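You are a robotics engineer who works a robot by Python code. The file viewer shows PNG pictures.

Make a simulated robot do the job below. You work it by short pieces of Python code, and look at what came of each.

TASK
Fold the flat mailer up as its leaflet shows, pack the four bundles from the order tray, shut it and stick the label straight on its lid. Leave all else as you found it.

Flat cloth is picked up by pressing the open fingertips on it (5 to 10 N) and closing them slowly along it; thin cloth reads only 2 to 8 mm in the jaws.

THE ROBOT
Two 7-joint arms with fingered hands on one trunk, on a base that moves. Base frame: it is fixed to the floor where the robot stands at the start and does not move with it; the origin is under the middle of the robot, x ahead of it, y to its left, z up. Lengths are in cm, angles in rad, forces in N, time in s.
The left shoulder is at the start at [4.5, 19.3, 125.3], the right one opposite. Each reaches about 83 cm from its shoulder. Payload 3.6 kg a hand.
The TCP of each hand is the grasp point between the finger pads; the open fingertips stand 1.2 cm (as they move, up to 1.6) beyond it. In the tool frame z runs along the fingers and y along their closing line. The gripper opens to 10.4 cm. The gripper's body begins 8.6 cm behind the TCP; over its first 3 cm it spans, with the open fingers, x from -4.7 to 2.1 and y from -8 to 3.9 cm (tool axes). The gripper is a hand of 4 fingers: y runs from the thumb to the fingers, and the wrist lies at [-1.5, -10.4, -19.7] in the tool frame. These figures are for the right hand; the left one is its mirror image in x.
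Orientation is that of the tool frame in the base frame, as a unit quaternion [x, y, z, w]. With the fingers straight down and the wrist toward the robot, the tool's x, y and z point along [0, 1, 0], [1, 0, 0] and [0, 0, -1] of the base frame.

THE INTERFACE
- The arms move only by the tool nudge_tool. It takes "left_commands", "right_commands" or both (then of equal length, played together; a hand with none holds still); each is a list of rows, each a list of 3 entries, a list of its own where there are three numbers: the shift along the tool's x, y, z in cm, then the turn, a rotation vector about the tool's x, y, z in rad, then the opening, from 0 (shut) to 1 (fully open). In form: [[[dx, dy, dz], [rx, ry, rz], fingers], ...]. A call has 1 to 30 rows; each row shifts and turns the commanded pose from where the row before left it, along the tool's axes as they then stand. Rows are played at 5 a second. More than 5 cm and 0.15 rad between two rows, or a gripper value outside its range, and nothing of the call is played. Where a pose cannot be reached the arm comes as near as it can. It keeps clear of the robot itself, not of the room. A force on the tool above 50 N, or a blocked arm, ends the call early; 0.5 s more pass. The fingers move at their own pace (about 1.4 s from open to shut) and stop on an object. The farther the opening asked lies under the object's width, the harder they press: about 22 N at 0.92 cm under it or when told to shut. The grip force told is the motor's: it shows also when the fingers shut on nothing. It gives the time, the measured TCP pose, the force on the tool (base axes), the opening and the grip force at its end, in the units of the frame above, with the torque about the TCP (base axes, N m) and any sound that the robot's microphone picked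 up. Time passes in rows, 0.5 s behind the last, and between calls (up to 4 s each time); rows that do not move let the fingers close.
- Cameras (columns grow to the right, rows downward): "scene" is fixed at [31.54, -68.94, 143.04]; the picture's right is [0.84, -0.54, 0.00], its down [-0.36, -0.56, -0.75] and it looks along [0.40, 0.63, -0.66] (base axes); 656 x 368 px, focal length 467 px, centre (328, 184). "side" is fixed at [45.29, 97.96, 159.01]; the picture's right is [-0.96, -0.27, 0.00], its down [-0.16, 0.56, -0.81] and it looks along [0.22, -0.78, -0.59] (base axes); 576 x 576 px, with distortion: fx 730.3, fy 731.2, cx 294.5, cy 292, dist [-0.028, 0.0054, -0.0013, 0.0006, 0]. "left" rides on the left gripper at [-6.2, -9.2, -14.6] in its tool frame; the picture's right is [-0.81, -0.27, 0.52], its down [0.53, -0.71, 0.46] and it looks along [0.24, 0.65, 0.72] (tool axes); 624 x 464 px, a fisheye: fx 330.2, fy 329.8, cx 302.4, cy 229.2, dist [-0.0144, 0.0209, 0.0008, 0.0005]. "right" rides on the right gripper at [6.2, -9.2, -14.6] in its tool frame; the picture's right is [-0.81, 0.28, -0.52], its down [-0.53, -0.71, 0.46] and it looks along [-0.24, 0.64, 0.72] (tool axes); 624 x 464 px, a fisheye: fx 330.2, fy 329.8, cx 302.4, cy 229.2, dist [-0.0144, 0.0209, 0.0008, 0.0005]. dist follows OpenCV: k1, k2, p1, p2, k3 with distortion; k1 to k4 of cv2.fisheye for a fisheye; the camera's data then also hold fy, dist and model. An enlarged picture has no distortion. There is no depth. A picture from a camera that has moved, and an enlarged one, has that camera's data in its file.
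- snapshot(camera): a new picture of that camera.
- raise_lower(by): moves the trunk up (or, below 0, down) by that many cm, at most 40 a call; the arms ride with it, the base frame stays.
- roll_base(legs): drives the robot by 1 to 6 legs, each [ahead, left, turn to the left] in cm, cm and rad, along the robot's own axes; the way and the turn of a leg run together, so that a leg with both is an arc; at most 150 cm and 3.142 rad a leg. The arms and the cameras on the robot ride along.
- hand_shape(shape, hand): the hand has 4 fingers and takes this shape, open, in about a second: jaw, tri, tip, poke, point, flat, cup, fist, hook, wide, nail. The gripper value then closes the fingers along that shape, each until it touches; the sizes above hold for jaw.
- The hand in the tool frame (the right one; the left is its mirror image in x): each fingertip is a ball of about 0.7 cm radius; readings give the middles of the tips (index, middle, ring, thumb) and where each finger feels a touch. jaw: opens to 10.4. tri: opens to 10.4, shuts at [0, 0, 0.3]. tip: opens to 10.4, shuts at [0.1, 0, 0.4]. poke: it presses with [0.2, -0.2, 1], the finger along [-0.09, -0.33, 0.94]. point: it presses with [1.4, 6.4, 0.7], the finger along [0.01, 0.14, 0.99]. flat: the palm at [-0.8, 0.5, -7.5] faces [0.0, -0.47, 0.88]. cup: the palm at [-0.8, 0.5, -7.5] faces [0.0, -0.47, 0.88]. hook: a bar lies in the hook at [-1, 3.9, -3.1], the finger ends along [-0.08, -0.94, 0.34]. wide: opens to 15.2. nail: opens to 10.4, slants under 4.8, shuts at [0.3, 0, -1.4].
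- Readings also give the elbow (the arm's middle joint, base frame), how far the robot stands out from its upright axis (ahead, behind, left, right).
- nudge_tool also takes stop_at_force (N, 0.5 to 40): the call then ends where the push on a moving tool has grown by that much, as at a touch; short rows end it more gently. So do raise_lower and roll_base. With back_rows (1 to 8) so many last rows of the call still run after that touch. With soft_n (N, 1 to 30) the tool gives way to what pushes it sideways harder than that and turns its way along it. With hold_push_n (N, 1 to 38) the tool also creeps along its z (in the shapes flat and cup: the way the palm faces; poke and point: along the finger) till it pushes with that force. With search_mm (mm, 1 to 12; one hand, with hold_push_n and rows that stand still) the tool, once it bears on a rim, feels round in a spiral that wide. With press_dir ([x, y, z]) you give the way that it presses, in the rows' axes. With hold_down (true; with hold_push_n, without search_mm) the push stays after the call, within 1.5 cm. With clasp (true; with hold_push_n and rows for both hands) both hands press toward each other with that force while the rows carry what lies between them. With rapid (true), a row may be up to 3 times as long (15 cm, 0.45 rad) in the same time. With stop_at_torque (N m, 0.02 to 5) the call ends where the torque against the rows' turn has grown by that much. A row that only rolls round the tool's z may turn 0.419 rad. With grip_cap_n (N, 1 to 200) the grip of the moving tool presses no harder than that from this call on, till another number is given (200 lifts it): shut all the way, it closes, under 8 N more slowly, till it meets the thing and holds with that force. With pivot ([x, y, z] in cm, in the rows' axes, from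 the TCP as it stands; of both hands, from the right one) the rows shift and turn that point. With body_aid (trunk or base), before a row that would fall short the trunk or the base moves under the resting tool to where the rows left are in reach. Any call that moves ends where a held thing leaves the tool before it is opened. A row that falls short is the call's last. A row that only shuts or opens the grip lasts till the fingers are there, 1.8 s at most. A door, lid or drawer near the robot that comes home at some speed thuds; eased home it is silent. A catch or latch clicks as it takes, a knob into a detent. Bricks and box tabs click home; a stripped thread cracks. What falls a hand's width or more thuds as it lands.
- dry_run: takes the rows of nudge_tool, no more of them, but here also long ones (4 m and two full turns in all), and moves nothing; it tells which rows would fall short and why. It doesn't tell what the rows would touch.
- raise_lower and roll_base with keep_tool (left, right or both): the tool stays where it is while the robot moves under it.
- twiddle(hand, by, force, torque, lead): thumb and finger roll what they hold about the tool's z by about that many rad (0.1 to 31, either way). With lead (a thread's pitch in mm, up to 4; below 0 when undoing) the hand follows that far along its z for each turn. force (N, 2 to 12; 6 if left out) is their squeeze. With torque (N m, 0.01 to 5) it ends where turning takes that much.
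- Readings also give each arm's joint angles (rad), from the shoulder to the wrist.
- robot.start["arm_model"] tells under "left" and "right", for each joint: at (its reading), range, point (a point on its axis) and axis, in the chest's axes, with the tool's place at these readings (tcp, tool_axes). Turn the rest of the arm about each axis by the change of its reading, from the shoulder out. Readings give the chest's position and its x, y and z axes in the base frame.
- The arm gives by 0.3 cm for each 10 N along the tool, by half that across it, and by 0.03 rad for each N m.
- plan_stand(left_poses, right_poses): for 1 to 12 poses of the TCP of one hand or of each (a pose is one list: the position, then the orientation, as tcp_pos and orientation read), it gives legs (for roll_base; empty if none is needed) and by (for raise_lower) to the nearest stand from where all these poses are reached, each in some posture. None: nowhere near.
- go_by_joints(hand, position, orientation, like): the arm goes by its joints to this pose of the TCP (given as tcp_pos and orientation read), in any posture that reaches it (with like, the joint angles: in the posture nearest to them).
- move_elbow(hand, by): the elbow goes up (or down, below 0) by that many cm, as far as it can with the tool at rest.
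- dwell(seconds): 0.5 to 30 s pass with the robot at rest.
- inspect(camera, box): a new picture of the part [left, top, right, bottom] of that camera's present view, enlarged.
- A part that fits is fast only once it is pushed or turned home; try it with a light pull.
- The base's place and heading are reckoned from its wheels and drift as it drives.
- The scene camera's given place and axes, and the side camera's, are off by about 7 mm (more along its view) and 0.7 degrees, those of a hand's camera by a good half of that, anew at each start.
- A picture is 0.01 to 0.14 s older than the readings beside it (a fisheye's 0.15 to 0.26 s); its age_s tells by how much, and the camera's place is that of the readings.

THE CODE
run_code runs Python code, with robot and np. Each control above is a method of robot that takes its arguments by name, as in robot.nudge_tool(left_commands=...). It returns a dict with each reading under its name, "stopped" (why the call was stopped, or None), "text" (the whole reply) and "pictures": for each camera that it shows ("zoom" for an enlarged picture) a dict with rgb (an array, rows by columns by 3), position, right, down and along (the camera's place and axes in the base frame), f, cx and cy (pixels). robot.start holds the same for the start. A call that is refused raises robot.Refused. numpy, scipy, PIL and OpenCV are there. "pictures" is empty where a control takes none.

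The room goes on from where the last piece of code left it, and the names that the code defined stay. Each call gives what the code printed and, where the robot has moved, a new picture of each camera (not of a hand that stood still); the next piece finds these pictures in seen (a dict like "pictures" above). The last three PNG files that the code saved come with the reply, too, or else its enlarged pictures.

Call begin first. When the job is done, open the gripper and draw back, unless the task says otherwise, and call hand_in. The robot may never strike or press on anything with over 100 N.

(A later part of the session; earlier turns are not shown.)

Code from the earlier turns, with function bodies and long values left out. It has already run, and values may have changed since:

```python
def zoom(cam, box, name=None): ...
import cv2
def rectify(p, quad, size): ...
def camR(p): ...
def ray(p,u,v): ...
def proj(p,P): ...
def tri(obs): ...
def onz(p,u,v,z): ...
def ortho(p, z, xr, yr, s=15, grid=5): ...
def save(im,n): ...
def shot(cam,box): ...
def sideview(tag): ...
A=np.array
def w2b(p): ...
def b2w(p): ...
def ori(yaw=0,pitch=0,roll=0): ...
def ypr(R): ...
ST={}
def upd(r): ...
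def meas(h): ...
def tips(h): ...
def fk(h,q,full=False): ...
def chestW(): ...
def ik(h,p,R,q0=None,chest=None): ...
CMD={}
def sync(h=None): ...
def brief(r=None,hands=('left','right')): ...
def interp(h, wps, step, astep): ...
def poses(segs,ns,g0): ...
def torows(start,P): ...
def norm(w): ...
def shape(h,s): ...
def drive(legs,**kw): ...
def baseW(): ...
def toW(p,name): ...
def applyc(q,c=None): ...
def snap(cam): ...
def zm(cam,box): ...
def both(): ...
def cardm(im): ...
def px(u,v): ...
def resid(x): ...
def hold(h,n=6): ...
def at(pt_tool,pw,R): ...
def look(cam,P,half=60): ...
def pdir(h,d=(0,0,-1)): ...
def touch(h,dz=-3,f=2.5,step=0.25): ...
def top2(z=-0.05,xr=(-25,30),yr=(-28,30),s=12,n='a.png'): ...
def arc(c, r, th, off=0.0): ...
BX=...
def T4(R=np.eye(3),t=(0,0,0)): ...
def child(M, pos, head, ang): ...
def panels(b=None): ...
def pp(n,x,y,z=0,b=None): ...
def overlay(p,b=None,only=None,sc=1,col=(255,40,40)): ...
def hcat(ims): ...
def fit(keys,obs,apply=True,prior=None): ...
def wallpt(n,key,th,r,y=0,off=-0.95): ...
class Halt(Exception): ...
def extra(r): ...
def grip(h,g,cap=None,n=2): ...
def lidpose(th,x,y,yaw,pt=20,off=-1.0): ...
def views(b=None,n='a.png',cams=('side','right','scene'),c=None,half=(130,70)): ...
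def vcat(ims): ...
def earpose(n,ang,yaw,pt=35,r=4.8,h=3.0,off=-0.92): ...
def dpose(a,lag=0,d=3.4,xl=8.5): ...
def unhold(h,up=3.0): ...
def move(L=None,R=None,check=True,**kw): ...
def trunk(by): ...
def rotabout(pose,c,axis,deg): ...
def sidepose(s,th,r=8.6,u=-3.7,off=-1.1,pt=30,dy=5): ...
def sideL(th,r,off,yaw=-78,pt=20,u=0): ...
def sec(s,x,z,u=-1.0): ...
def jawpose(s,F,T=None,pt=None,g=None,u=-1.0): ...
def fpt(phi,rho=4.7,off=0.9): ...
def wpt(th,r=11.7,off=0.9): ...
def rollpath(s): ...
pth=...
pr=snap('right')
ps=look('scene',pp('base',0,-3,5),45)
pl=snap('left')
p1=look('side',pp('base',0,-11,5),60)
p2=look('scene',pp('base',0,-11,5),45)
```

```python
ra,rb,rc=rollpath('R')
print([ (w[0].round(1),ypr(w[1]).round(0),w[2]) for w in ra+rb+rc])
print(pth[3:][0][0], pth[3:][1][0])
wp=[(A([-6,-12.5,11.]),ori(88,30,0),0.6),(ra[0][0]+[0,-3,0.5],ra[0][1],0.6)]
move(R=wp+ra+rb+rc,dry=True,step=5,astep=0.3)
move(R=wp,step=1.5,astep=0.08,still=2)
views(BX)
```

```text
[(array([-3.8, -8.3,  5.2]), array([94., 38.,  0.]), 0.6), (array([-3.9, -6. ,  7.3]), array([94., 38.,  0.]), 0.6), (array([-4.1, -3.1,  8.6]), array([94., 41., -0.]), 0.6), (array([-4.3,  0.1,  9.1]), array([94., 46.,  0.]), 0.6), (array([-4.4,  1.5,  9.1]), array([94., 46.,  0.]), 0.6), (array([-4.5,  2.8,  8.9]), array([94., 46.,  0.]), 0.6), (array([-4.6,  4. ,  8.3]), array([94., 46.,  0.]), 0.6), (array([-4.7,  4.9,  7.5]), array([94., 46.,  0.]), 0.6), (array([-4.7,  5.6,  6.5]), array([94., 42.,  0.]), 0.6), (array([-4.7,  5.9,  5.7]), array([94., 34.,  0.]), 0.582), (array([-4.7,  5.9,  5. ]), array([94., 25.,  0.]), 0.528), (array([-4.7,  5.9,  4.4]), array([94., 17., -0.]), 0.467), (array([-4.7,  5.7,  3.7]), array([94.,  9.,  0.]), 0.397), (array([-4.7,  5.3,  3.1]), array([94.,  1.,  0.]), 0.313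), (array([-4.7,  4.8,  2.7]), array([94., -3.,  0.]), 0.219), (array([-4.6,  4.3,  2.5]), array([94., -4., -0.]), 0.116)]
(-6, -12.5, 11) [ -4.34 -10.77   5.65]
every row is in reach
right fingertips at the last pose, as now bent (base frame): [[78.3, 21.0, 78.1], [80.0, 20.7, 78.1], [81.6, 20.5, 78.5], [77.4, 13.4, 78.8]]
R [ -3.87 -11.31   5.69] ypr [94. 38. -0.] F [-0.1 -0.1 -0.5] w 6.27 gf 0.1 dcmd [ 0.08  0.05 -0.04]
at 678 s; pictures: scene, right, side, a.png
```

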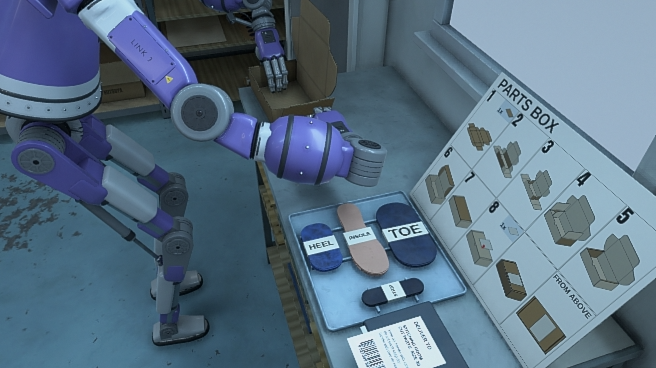

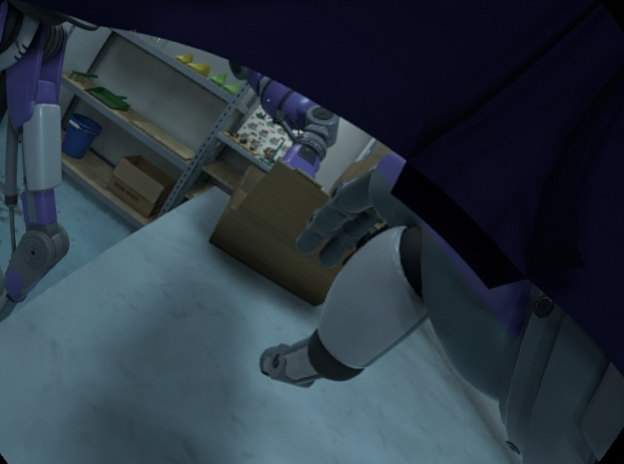

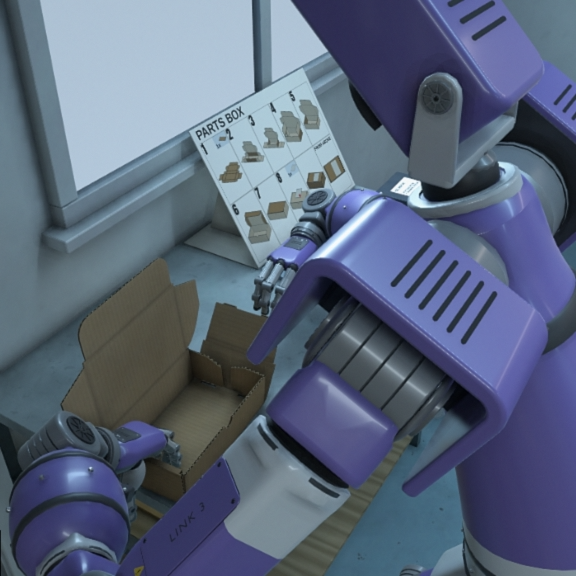

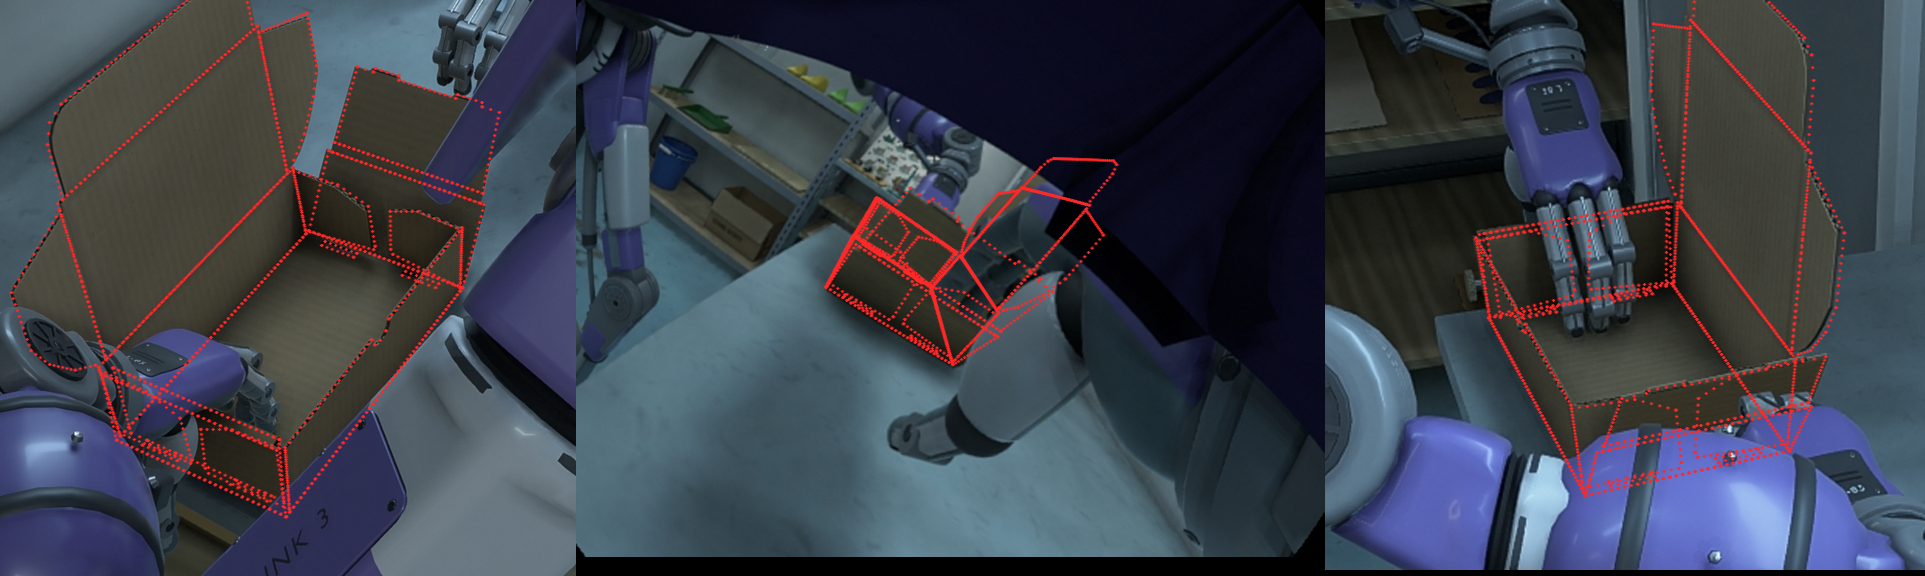

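```python
for w in [ra,rb[0:2],rb[2:4],[rb[4],rc[0]],rc[1]]:
    r=move(R=w,step=0.5,astep=0.05,stop_at_force=9,still=3)
    if r['stopped']: break
brief()
views('none')
```

```text
R [-4.06 -3.33  8.62] ypr [94. 41. -0.] F [ 0.  -0.5  0.1] w 6.23 gf 0.0 dcmd [-0.07  0.23  0.03] {'touch': [None, [-1.03, 5.55, -0.32], None, None]}
R [-4.38  1.28  9.17] ypr [93. 46.  0.] F [ 0.1 -1.4  0.6] w 6.32 gf 0.1 dcmd [-0.05  0.17 -0.04] {'touch': [[1.03, 4.14, 1.18], None, None, None]}
R [-4.58  3.93  8.34] ypr [93. 46.  0.] F [ 0.2 -1.5  1.2] w 6.2 gf 0.0 dcmd [-0.02  0.06 -0.09] {'touch': [None, [-0.69, 3.93, 1.17], None, None]}
R [-4.67  5.43  6.7 ] ypr [94. 42.  0.] F [ 0.6 -1.   1.5] w 6.15 gf 0.1 dcmd [-0.04  0.19 -0.23] {'touch': [None, [-1.09, 3.64, 1.15], None, None]}
R [-4.69  5.78  5.79] ypr [94. 34.  0.] F [ 0.2 -0.8  1.8] w 6.07 gf 0.1 dcmd [-0.04  0.1  -0.08] {'touch': [None, [-1.22, 3.72, 1.24], None, None]}
L [-6.33 26.52  0.8 ] ypr [-87.   5.   1.] F [-0.9  4.4 15.2] w 8.39 gf 0.0 dcmd [ 0.03 -0.14 -0.14] {'touch': [None, [0.83, 5.03, 1.22], None, None]}
R [-4.69  5.78  5.79] ypr [94. 34.  0.] F [ 0.2 -0.8  1.8] w 6.07 gf 0.1 dcmd [-0.04  0.1  -0.08] {'touch': [None, [-1.22, 3.72, 1.24], None, None]}
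at 692 s; pictures: scene, right, side, a.png
```

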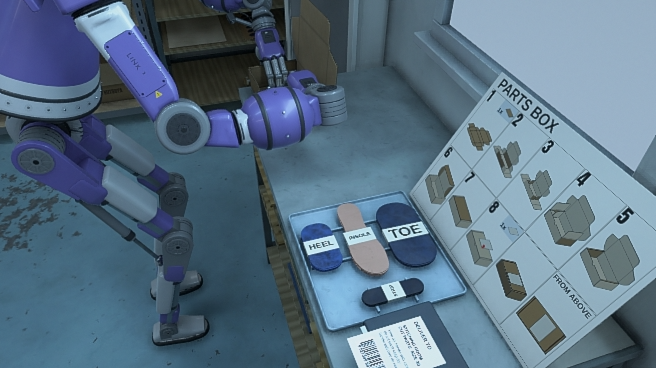

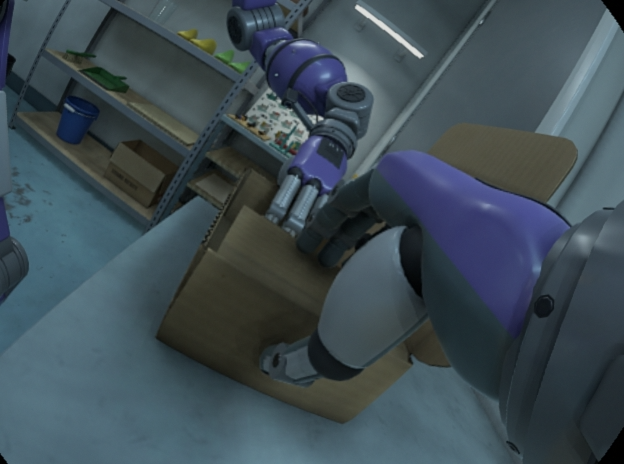

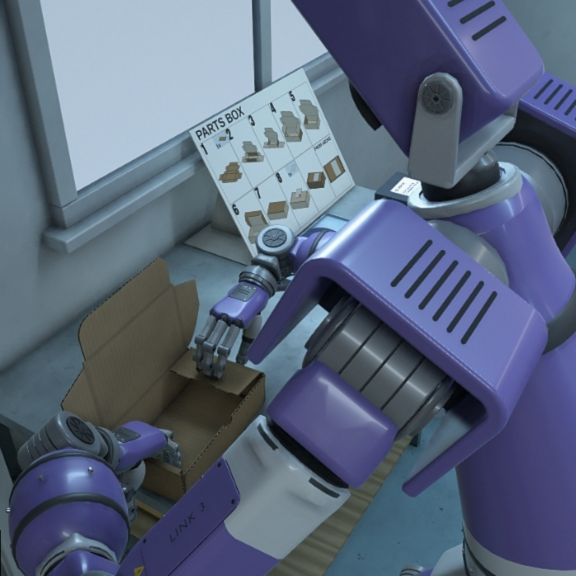

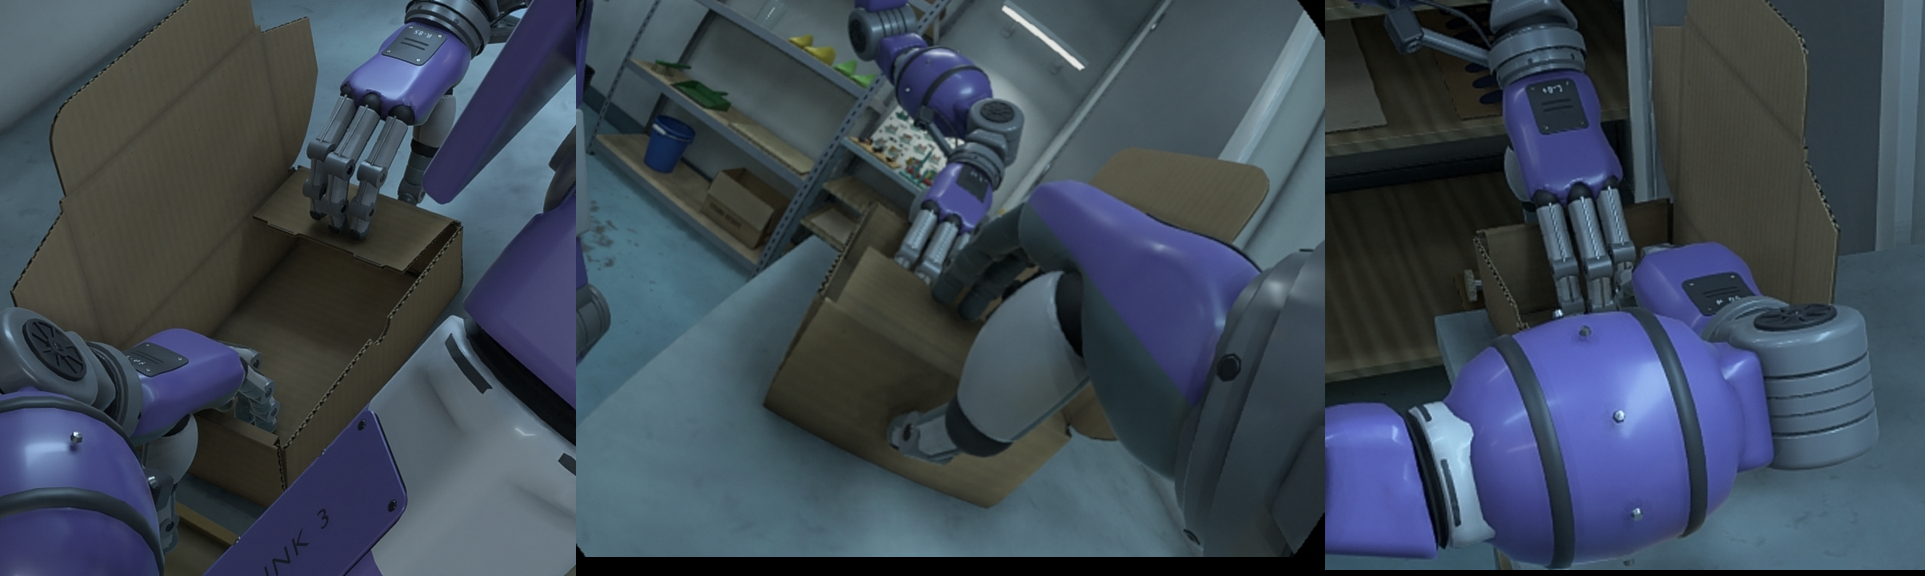

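```python
for w in [rc[2:4],rc[4:6]]:
    r=move(R=w,step=0.4,astep=0.04,stop_at_force=9,still=3)
    if r['stopped']: break
brief()
views('none')
```

```text
R [-4.55  5.74  4.57] ypr [94. 17. -0.] F [-0.  -0.3  2. ] w 4.41 gf 0.3 dcmd [-0.17  0.14 -0.21] {'touch': [[0.55, 2.52, 0.86], None, [-3.0, 2.32, 0.7], [-0.02, -2.15, 0.5]]}
R [-4.62  5.32  3.41] ypr [94.  2.  0.] F [-0.4 -0.1  2.2] w 3.37 gf 1.4 dcmd [-0.06 -0.02 -0.27] {'touch': [[0.62, 1.8, 0.68], None, None, None]}
L [-6.35 26.52  0.73] ypr [-87.   5.   0.] F [-1.3  4.4 13.1] w 8.34 gf 0.2 dcmd [ 0.05 -0.14 -0.07] {'touch': [None, [0.81, 5.04, 1.14], None, None]}
R [-4.62  5.32  3.41] ypr [94.  2.  0.] F [-0.4 -0.1  2.2] w 3.37 gf 1.4 dcmd [-0.06 -0.02 -0.27] {'touch': [[0.62, 1.8, 0.68], None, None, None]}
at 698 s; pictures: scene, right, side, a.png
```

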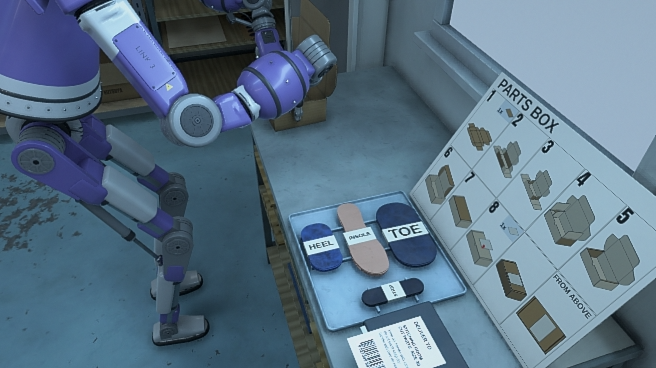

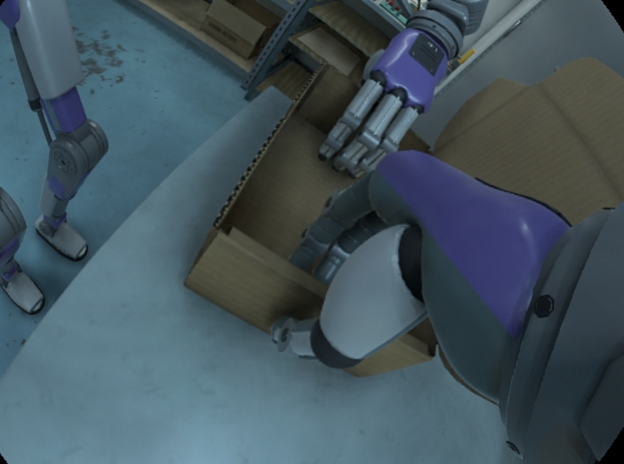

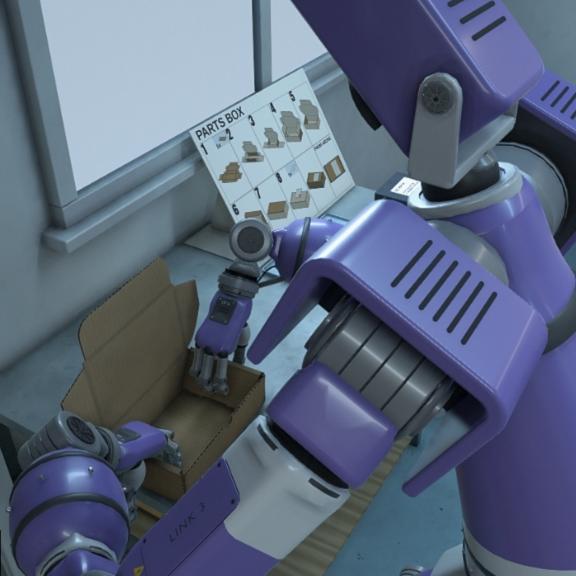

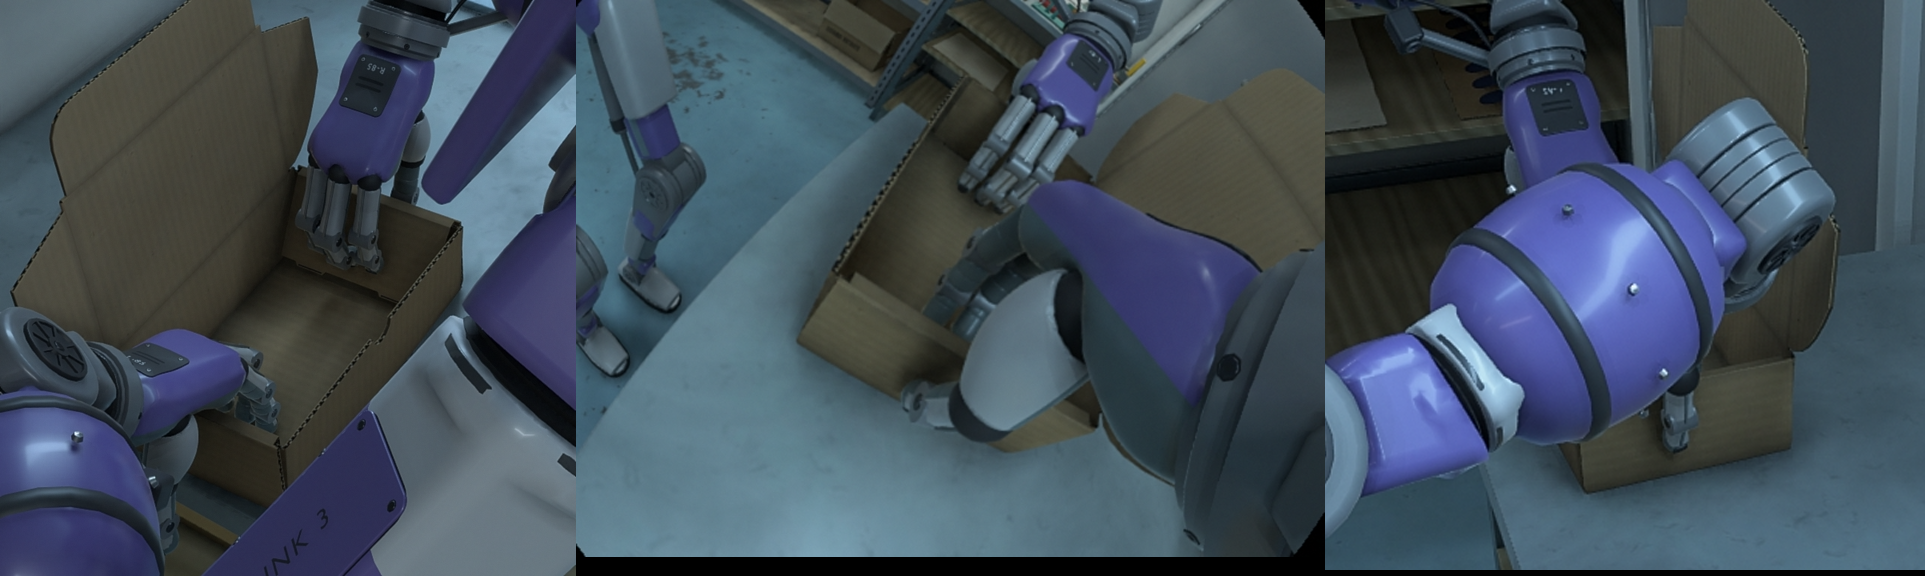

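```python
w=[(rc[6][0]+[0,0,0.5],rc[6][1],rc[6][2]),(rc[7][0]+[0,0,0.7],rc[7][1],rc[7][2])]
r=move(R=w,step=0.3,astep=0.04,stop_at_force=9,still=3,grip_cap_n=22)
brief()
views('none')
```

```text
R [-4.41  4.07  3.32] ypr [94. -4. -0.] F [-0.3  1.5 -0.2] w 2.06 gf 18.8 dcmd [-0.21  0.23 -0.14] {'touch': [[0.6, 1.26, 0.64], [-1.35, 1.41, 0.69], None, [0.09, -0.98, 0.22]]}
L [-6.15 26.23  0.66] ypr [-87.   5.   0.] F [ 0.  -0.2 12.2] w 8.45 gf 0.0 dcmd [-0.15  0.16  0.  ] {'touch': [None, [1.21, 5.24, 1.16], None, None]}
R [-4.41  4.07  3.32] ypr [94. -4. -0.] F [-0.3  1.5 -0.2] w 2.06 gf 18.8 dcmd [-0.21  0.23 -0.14] {'touch': [[0.6, 1.26, 0.64], [-1.35, 1.41, 0.69], None, [0.09, -0.98, 0.22]]}
at 700 s; pictures: scene, right, left, side, a.png
```

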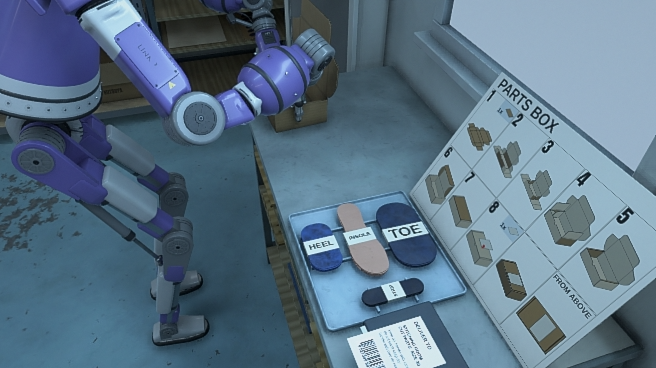

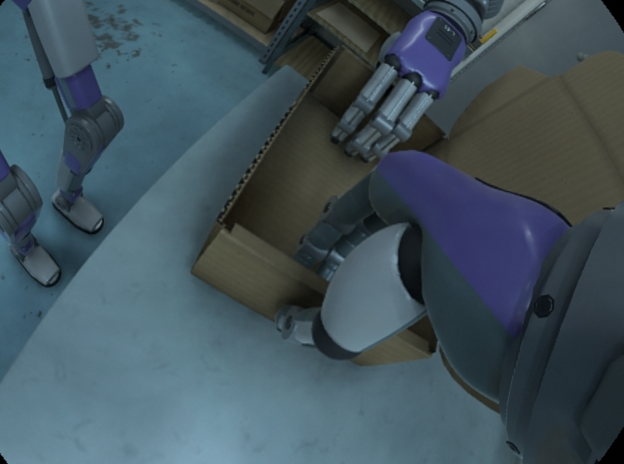

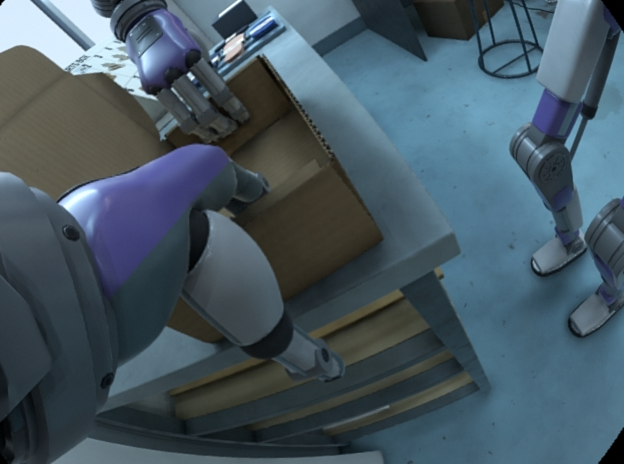

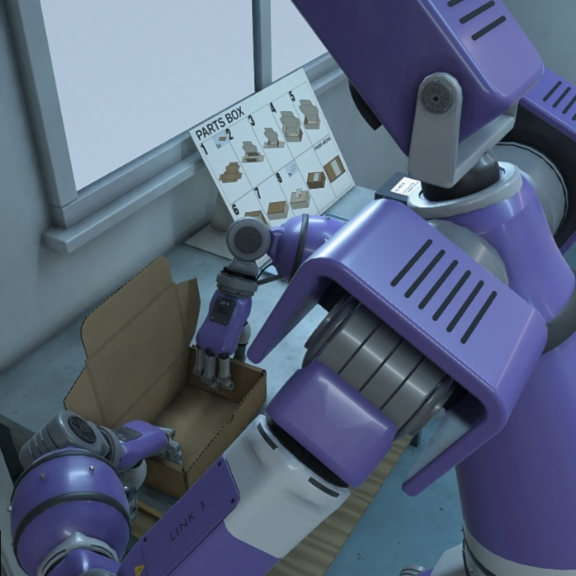

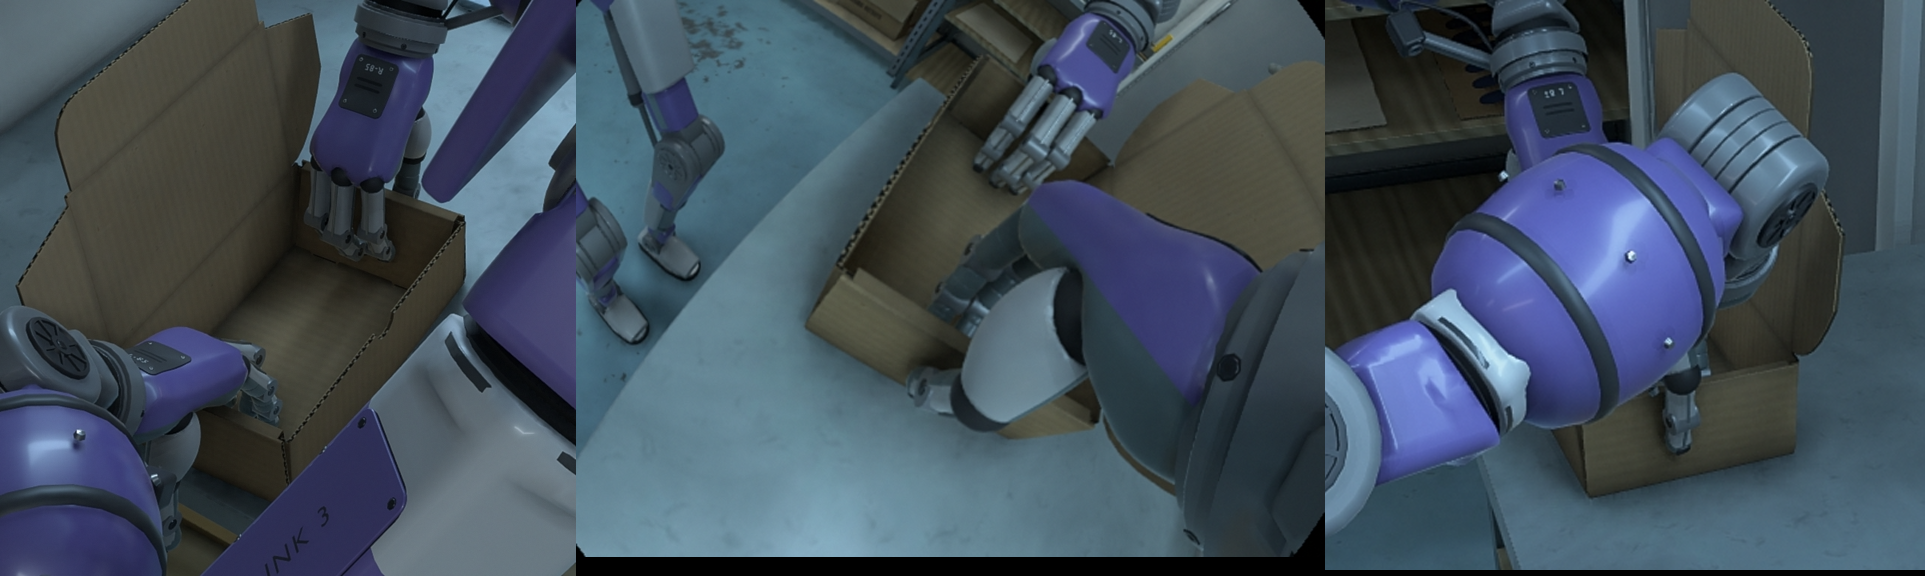

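```python
grip('right',0,cap=22,n=4)
if ST['right_gripper_width']>1.2:
    move(R=(CMD['right'][0]+[0,0,0.35],None),step=0.15,still=4,keep=True)
brief()
```

```text
R [-4.42  4.06  3.34] ypr [94. -4. -0.] F [ 0.7  0.9 -0.2] w 1.81 gf 22.3 dcmd [-0.21  0.24 -0.16] {'touch': [[0.7, 1.32, 0.42], [-1.19, 1.46, 0.78], [-2.69, 1.13, 0.12], [-0.08, -0.88, 0.22]]}
R [-4.42  4.05  3.67] ypr [94. -4. -0.] F [-1.   0.4  0.1] w 1.54 gf 22.6 dcmd [-0.2   0.25 -0.14] {'touch': [[0.62, 0.87, 0.51], [-1.12, 0.94, 0.25], [-2.59, 0.82, -0.02], [0.01, -0.59, 0.12]]}
L [-6.22 26.23  0.81] ypr [-87.   5.   0.] F [ 0.  -1.1 14.9] w 8.27 gf 0.1 dcmd [-0.08  0.15 -0.15] {'touch': [None, [0.82, 4.82, 1.24], None, None]}
R [-4.42  4.05  3.67] ypr [94. -4. -0.] F [-1.   0.4  0.1] w 1.54 gf 22.6 dcmd [-0.2   0.25 -0.14] {'touch': [[0.62, 0.87, 0.51], [-1.12, 0.94, 0.25], [-2.59, 0.82, -0.02], [0.01, -0.59, 0.12]]}
at 704 s; pictures: scene, right, side
```

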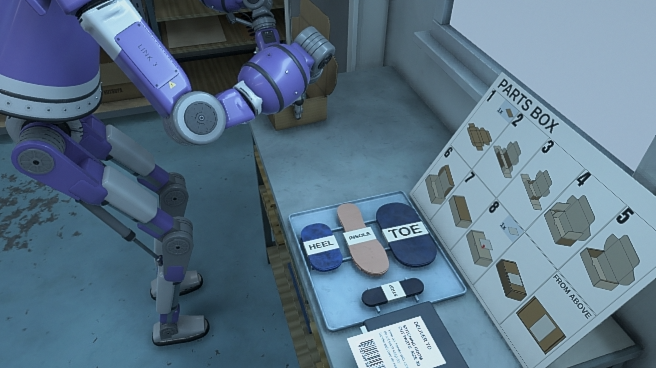

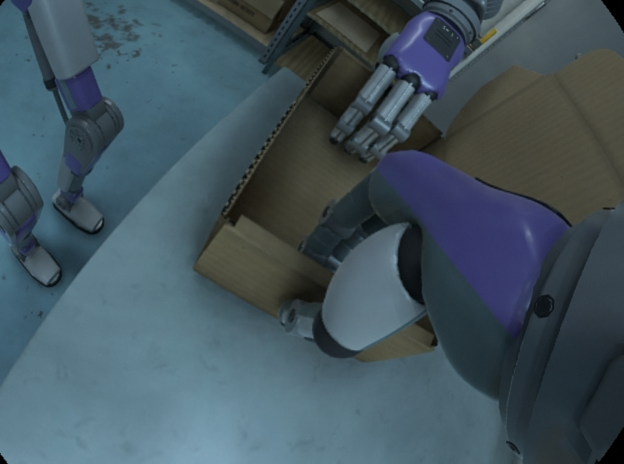

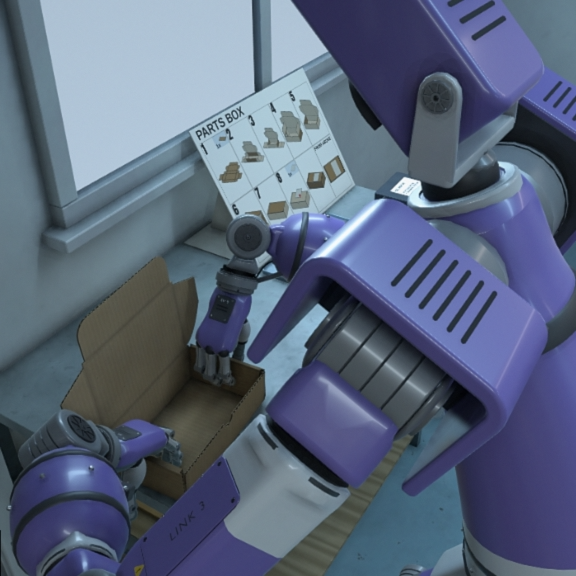

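```python
move(R=(CMD['right'][0]+[0,0,0.3],None),step=0.15,still=5,keep=True)
brief()
p1=look('side',pp('base',0,-11,3),50); p2=look('scene',pp('base',0,-11,3),35)
save(hcat([p1['rgb'],cv2.resize(p2['rgb'],None,fx=1.56,fy=1.56)]),'a.png')
```

```text
R [-4.46  4.08  4.02] ypr [94. -4. -0.] F [-0.9 -3.7  0. ] w 1.29 gf 21.6 dcmd [-0.16  0.22 -0.19] {'touch': [[0.42, 0.6, 0.27], [-0.95, 0.62, 0.21], [-2.78, 0.55, -0.09], [-0.01, -0.36, 0.19]]}
L [-6.26 26.45  0.88] ypr [-86.   5.   1.] F [-0.2  2.8 14.4] w 8.33 gf 0.1 dcmd [-0.04 -0.06 -0.22] {'touch': [None, [0.82, 4.93, 1.18], None, None]}
R [-4.46  4.08  4.02] ypr [94. -4. -0.] F [-0.9 -3.7  0. ] w 1.29 gf 21.6 dcmd [-0.16  0.22 -0.19] {'touch': [[0.42, 0.6, 0.27], [-0.95, 0.62, 0.21], [-2.78, 0.55, -0.09], [-0.01, -0.36, 0.19]]}
at 706 s; pictures: scene, side, a.png
```

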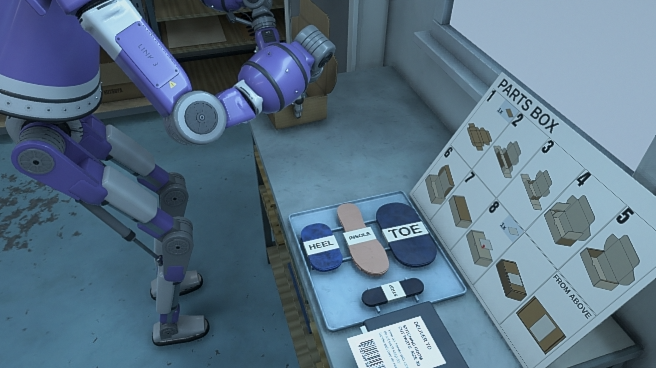

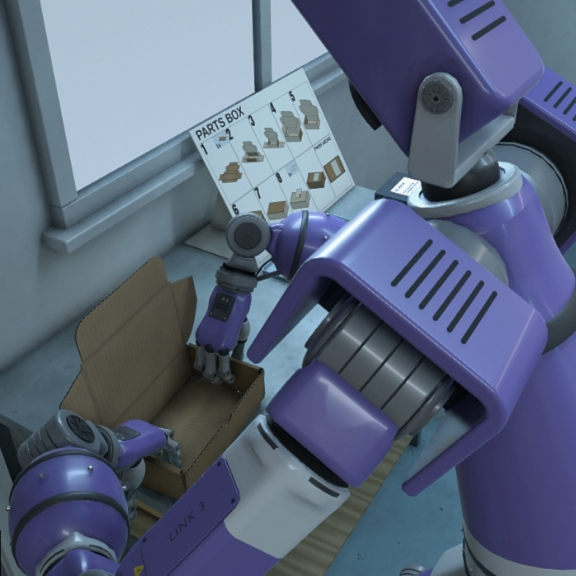

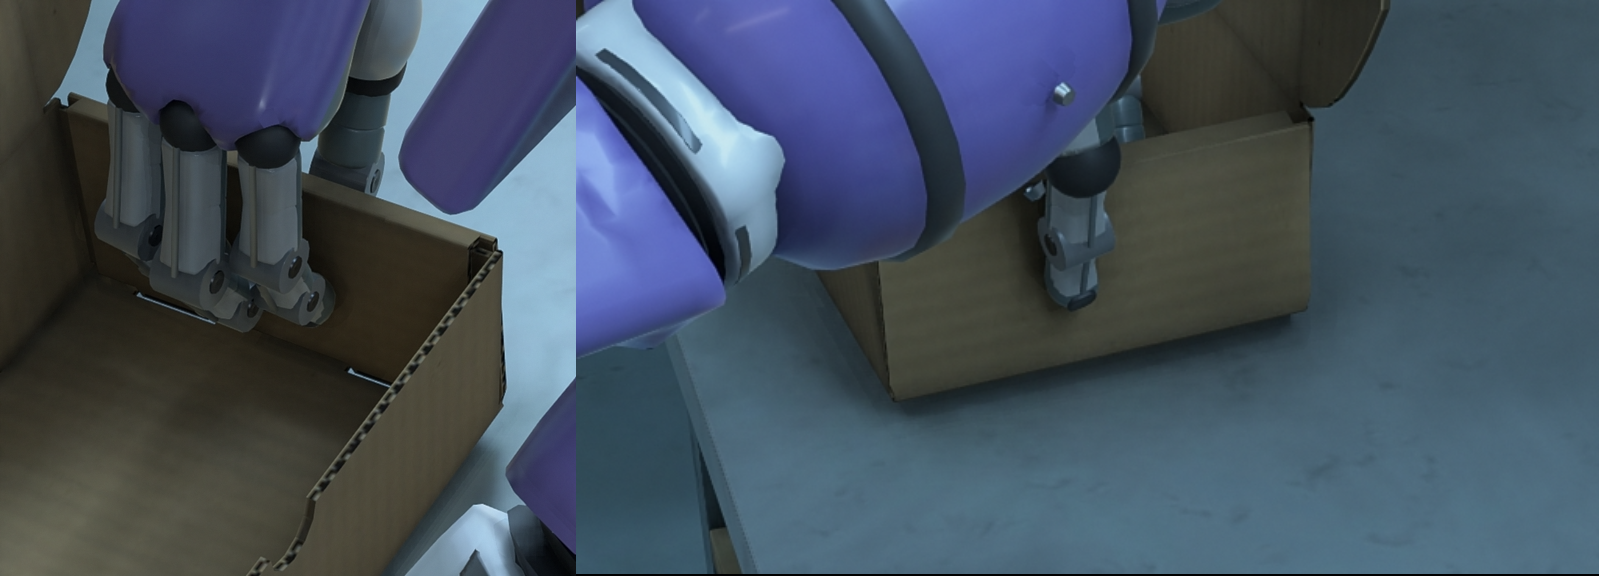

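```python
r=move(R=(CMD['right'][0]+[0,-0.1,-0.6],None),step=0.15,still=4,keep=True,stop_at_force=8)
brief()
p1=look('side',pp('base',0,-11,3),50); p2=look('scene',pp('base',0,-11,3),35)
save(hcat([p1['rgb'],cv2.resize(p2['rgb'],None,fx=1.56,fy=1.56)]),'a.png')
```

```text
R [-4.43  3.97  3.43] ypr [94. -4. -0.] F [ 0.6 -3.8 -0.1] w 1.13 gf 22.3 dcmd [-0.19  0.23 -0.2 ] {'touch': [[0.5, 0.54, 0.3], [-1.1, 0.66, 0.34], [-2.69, 0.56, -0.12], [0.02, -0.33, 0.06]]}
L [-6.24 26.42  0.8 ] ypr [-86.   5.   1.] F [-0.9  3.4 13.3] w 8.37 gf 0.0 dcmd [-0.06 -0.04 -0.14] {'touch': [None, [0.8, 4.95, 1.15], None, None]}
R [-4.43  3.97  3.43] ypr [94. -4. -0.] F [ 0.6 -3.8 -0.1] w 1.13 gf 22.3 dcmd [-0.19  0.23 -0.2 ] {'touch': [[0.5, 0.54, 0.3], [-1.1, 0.66, 0.34], [-2.69, 0.56, -0.12], [0.02, -0.33, 0.06]]}
at 708 s; pictures: scene, right, side, a.png
```

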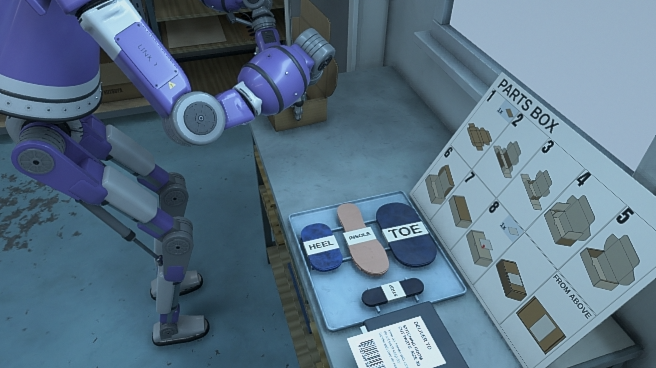

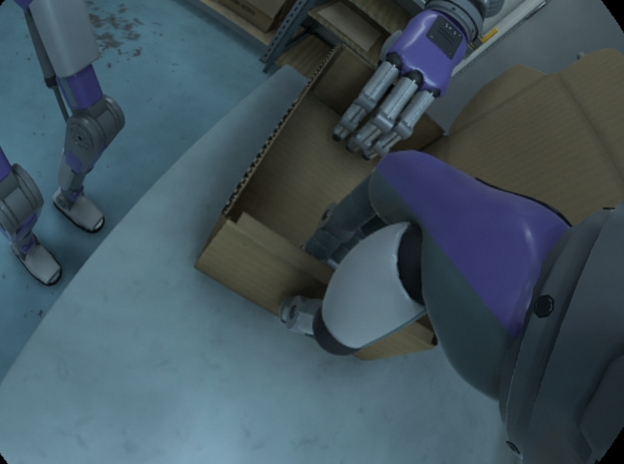

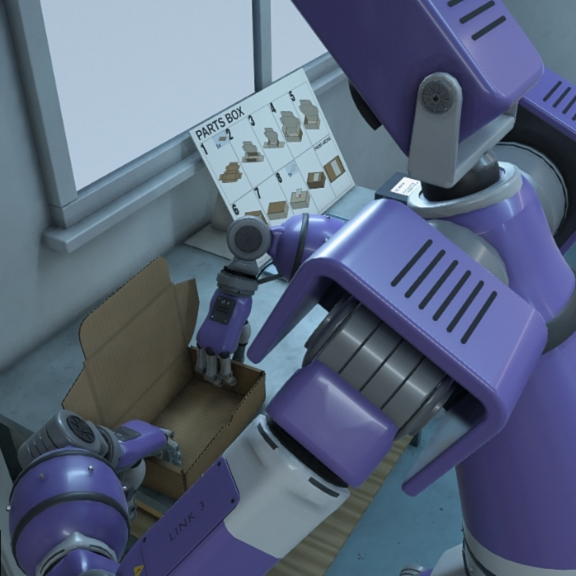

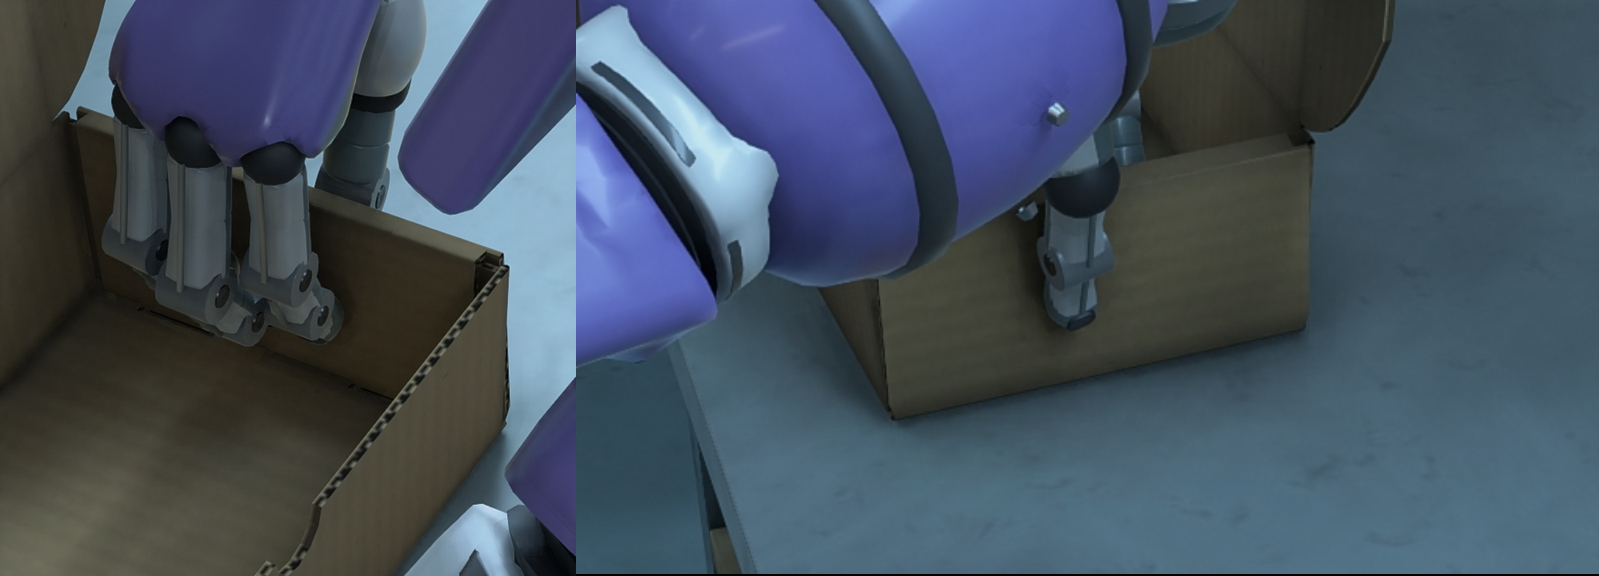

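```python
r=move(R=(CMD['right'][0]+[0,-0.2,-0.3],None),step=0.15,still=3,keep=True,stop_at_force=8)
grip('right',0.25,n=5)
brief()
p1=look('side',pp('base',0,-11,3),50); p2=look('scene',pp('base',0,-11,3),35)
save(hcat([p1['rgb'],cv2.resize(p2['rgb'],None,fx=1.56,fy=1.56)]),'a.png')
```

```text
R [-4.37  3.83  3.14] ypr [94. -4. -0.] F [0.  0.1 1.1] w 1.13 gf 22.1 dcmd [-0.25  0.17 -0.21] {'touch': [[0.54, 0.62, 0.34], [-1.13, 0.58, 0.24], [-2.68, 0.56, -0.02], [-0.04, -0.4, 0.09]]}
  >> heard: click, click
R [-4.35  3.81  3.05] ypr [94. -4. -0.] F [-0.1  0.1  0.2] w 2.78 gf 0.0 dcmd [-0.27  0.19 -0.12] 
L [-6.24 26.43  0.75] ypr [-86.   5.   0.] F [-0.2  3.2 13.3] w 8.36 gf 0.0 dcmd [-0.06 -0.05 -0.09] {'touch': [None, [0.79, 5.03, 1.19], None, None]}
R [-4.35  3.81  3.05] ypr [94. -4. -0.] F [-0.1  0.1  0.2] w 2.78 gf 0.0 dcmd [-0.27  0.19 -0.12]
at 713 s; pictures: scene, right, side, a.png
```

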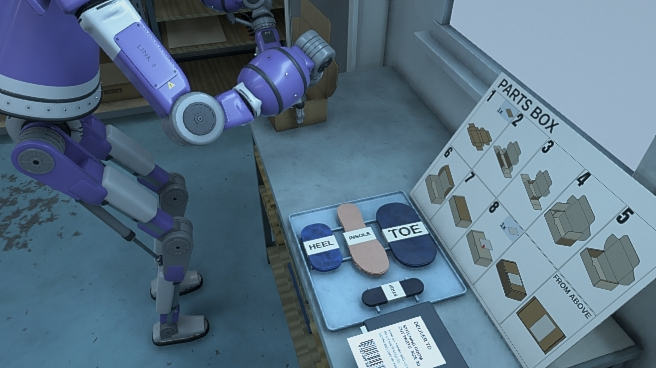

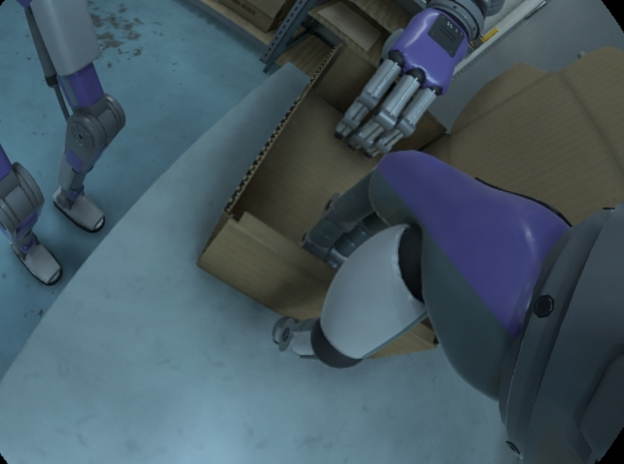

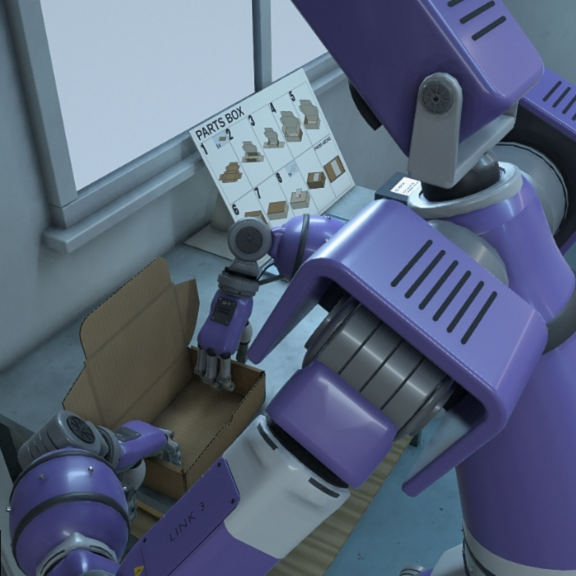

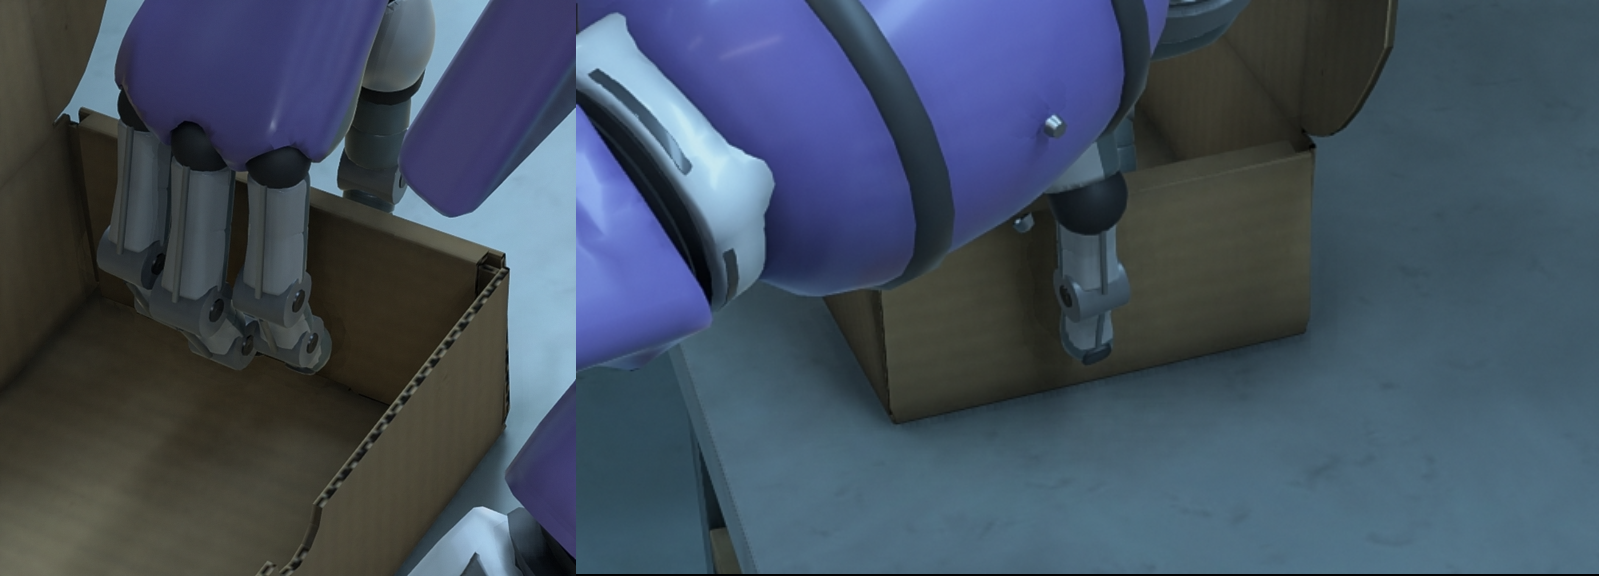

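```python
BX.update(sR=90,rR1=90,rR2=90,F=89,B=87)
move(R=[(CMD['right'][0]+[0,0,7],None,0.4),(A([-6,-1,16]),ori(70,5,0),0.6)],step=1.5,still=2)
pt=zm('scene',[270,180,480,340]); save(cv2.resize(pt['rgb'],None,fx=2,fy=2,interpolation=cv2.INTER_CUBIC),'a.png')
pl=zm('scene',[410,160,600,368]); save(cv2.resize(pl['rgb'],None,fx=2.5,fy=2.5,interpolation=cv2.INTER_CUBIC),'b.png')
pl2=zm('scene',[330,290,468,368]); save(cv2.resize(pl2['rgb'],None,fx=2,fy=2,interpolation=cv2.INTER_CUBIC),'c.png')
print(pt['rgb'].shape,pl['rgb'].shape)
```

```text
R [-5.96 -0.99 15.92] ypr [70.  5.  0.] F [ 0.  -0.3 -0.2] w 6.06 gf 0.1 dcmd [-0.04 -0.01  0.08] 
(368, 656, 3) (368, 656, 3)
at 716 s; pictures: scene, right, side, a.png, b.png, c.png
```

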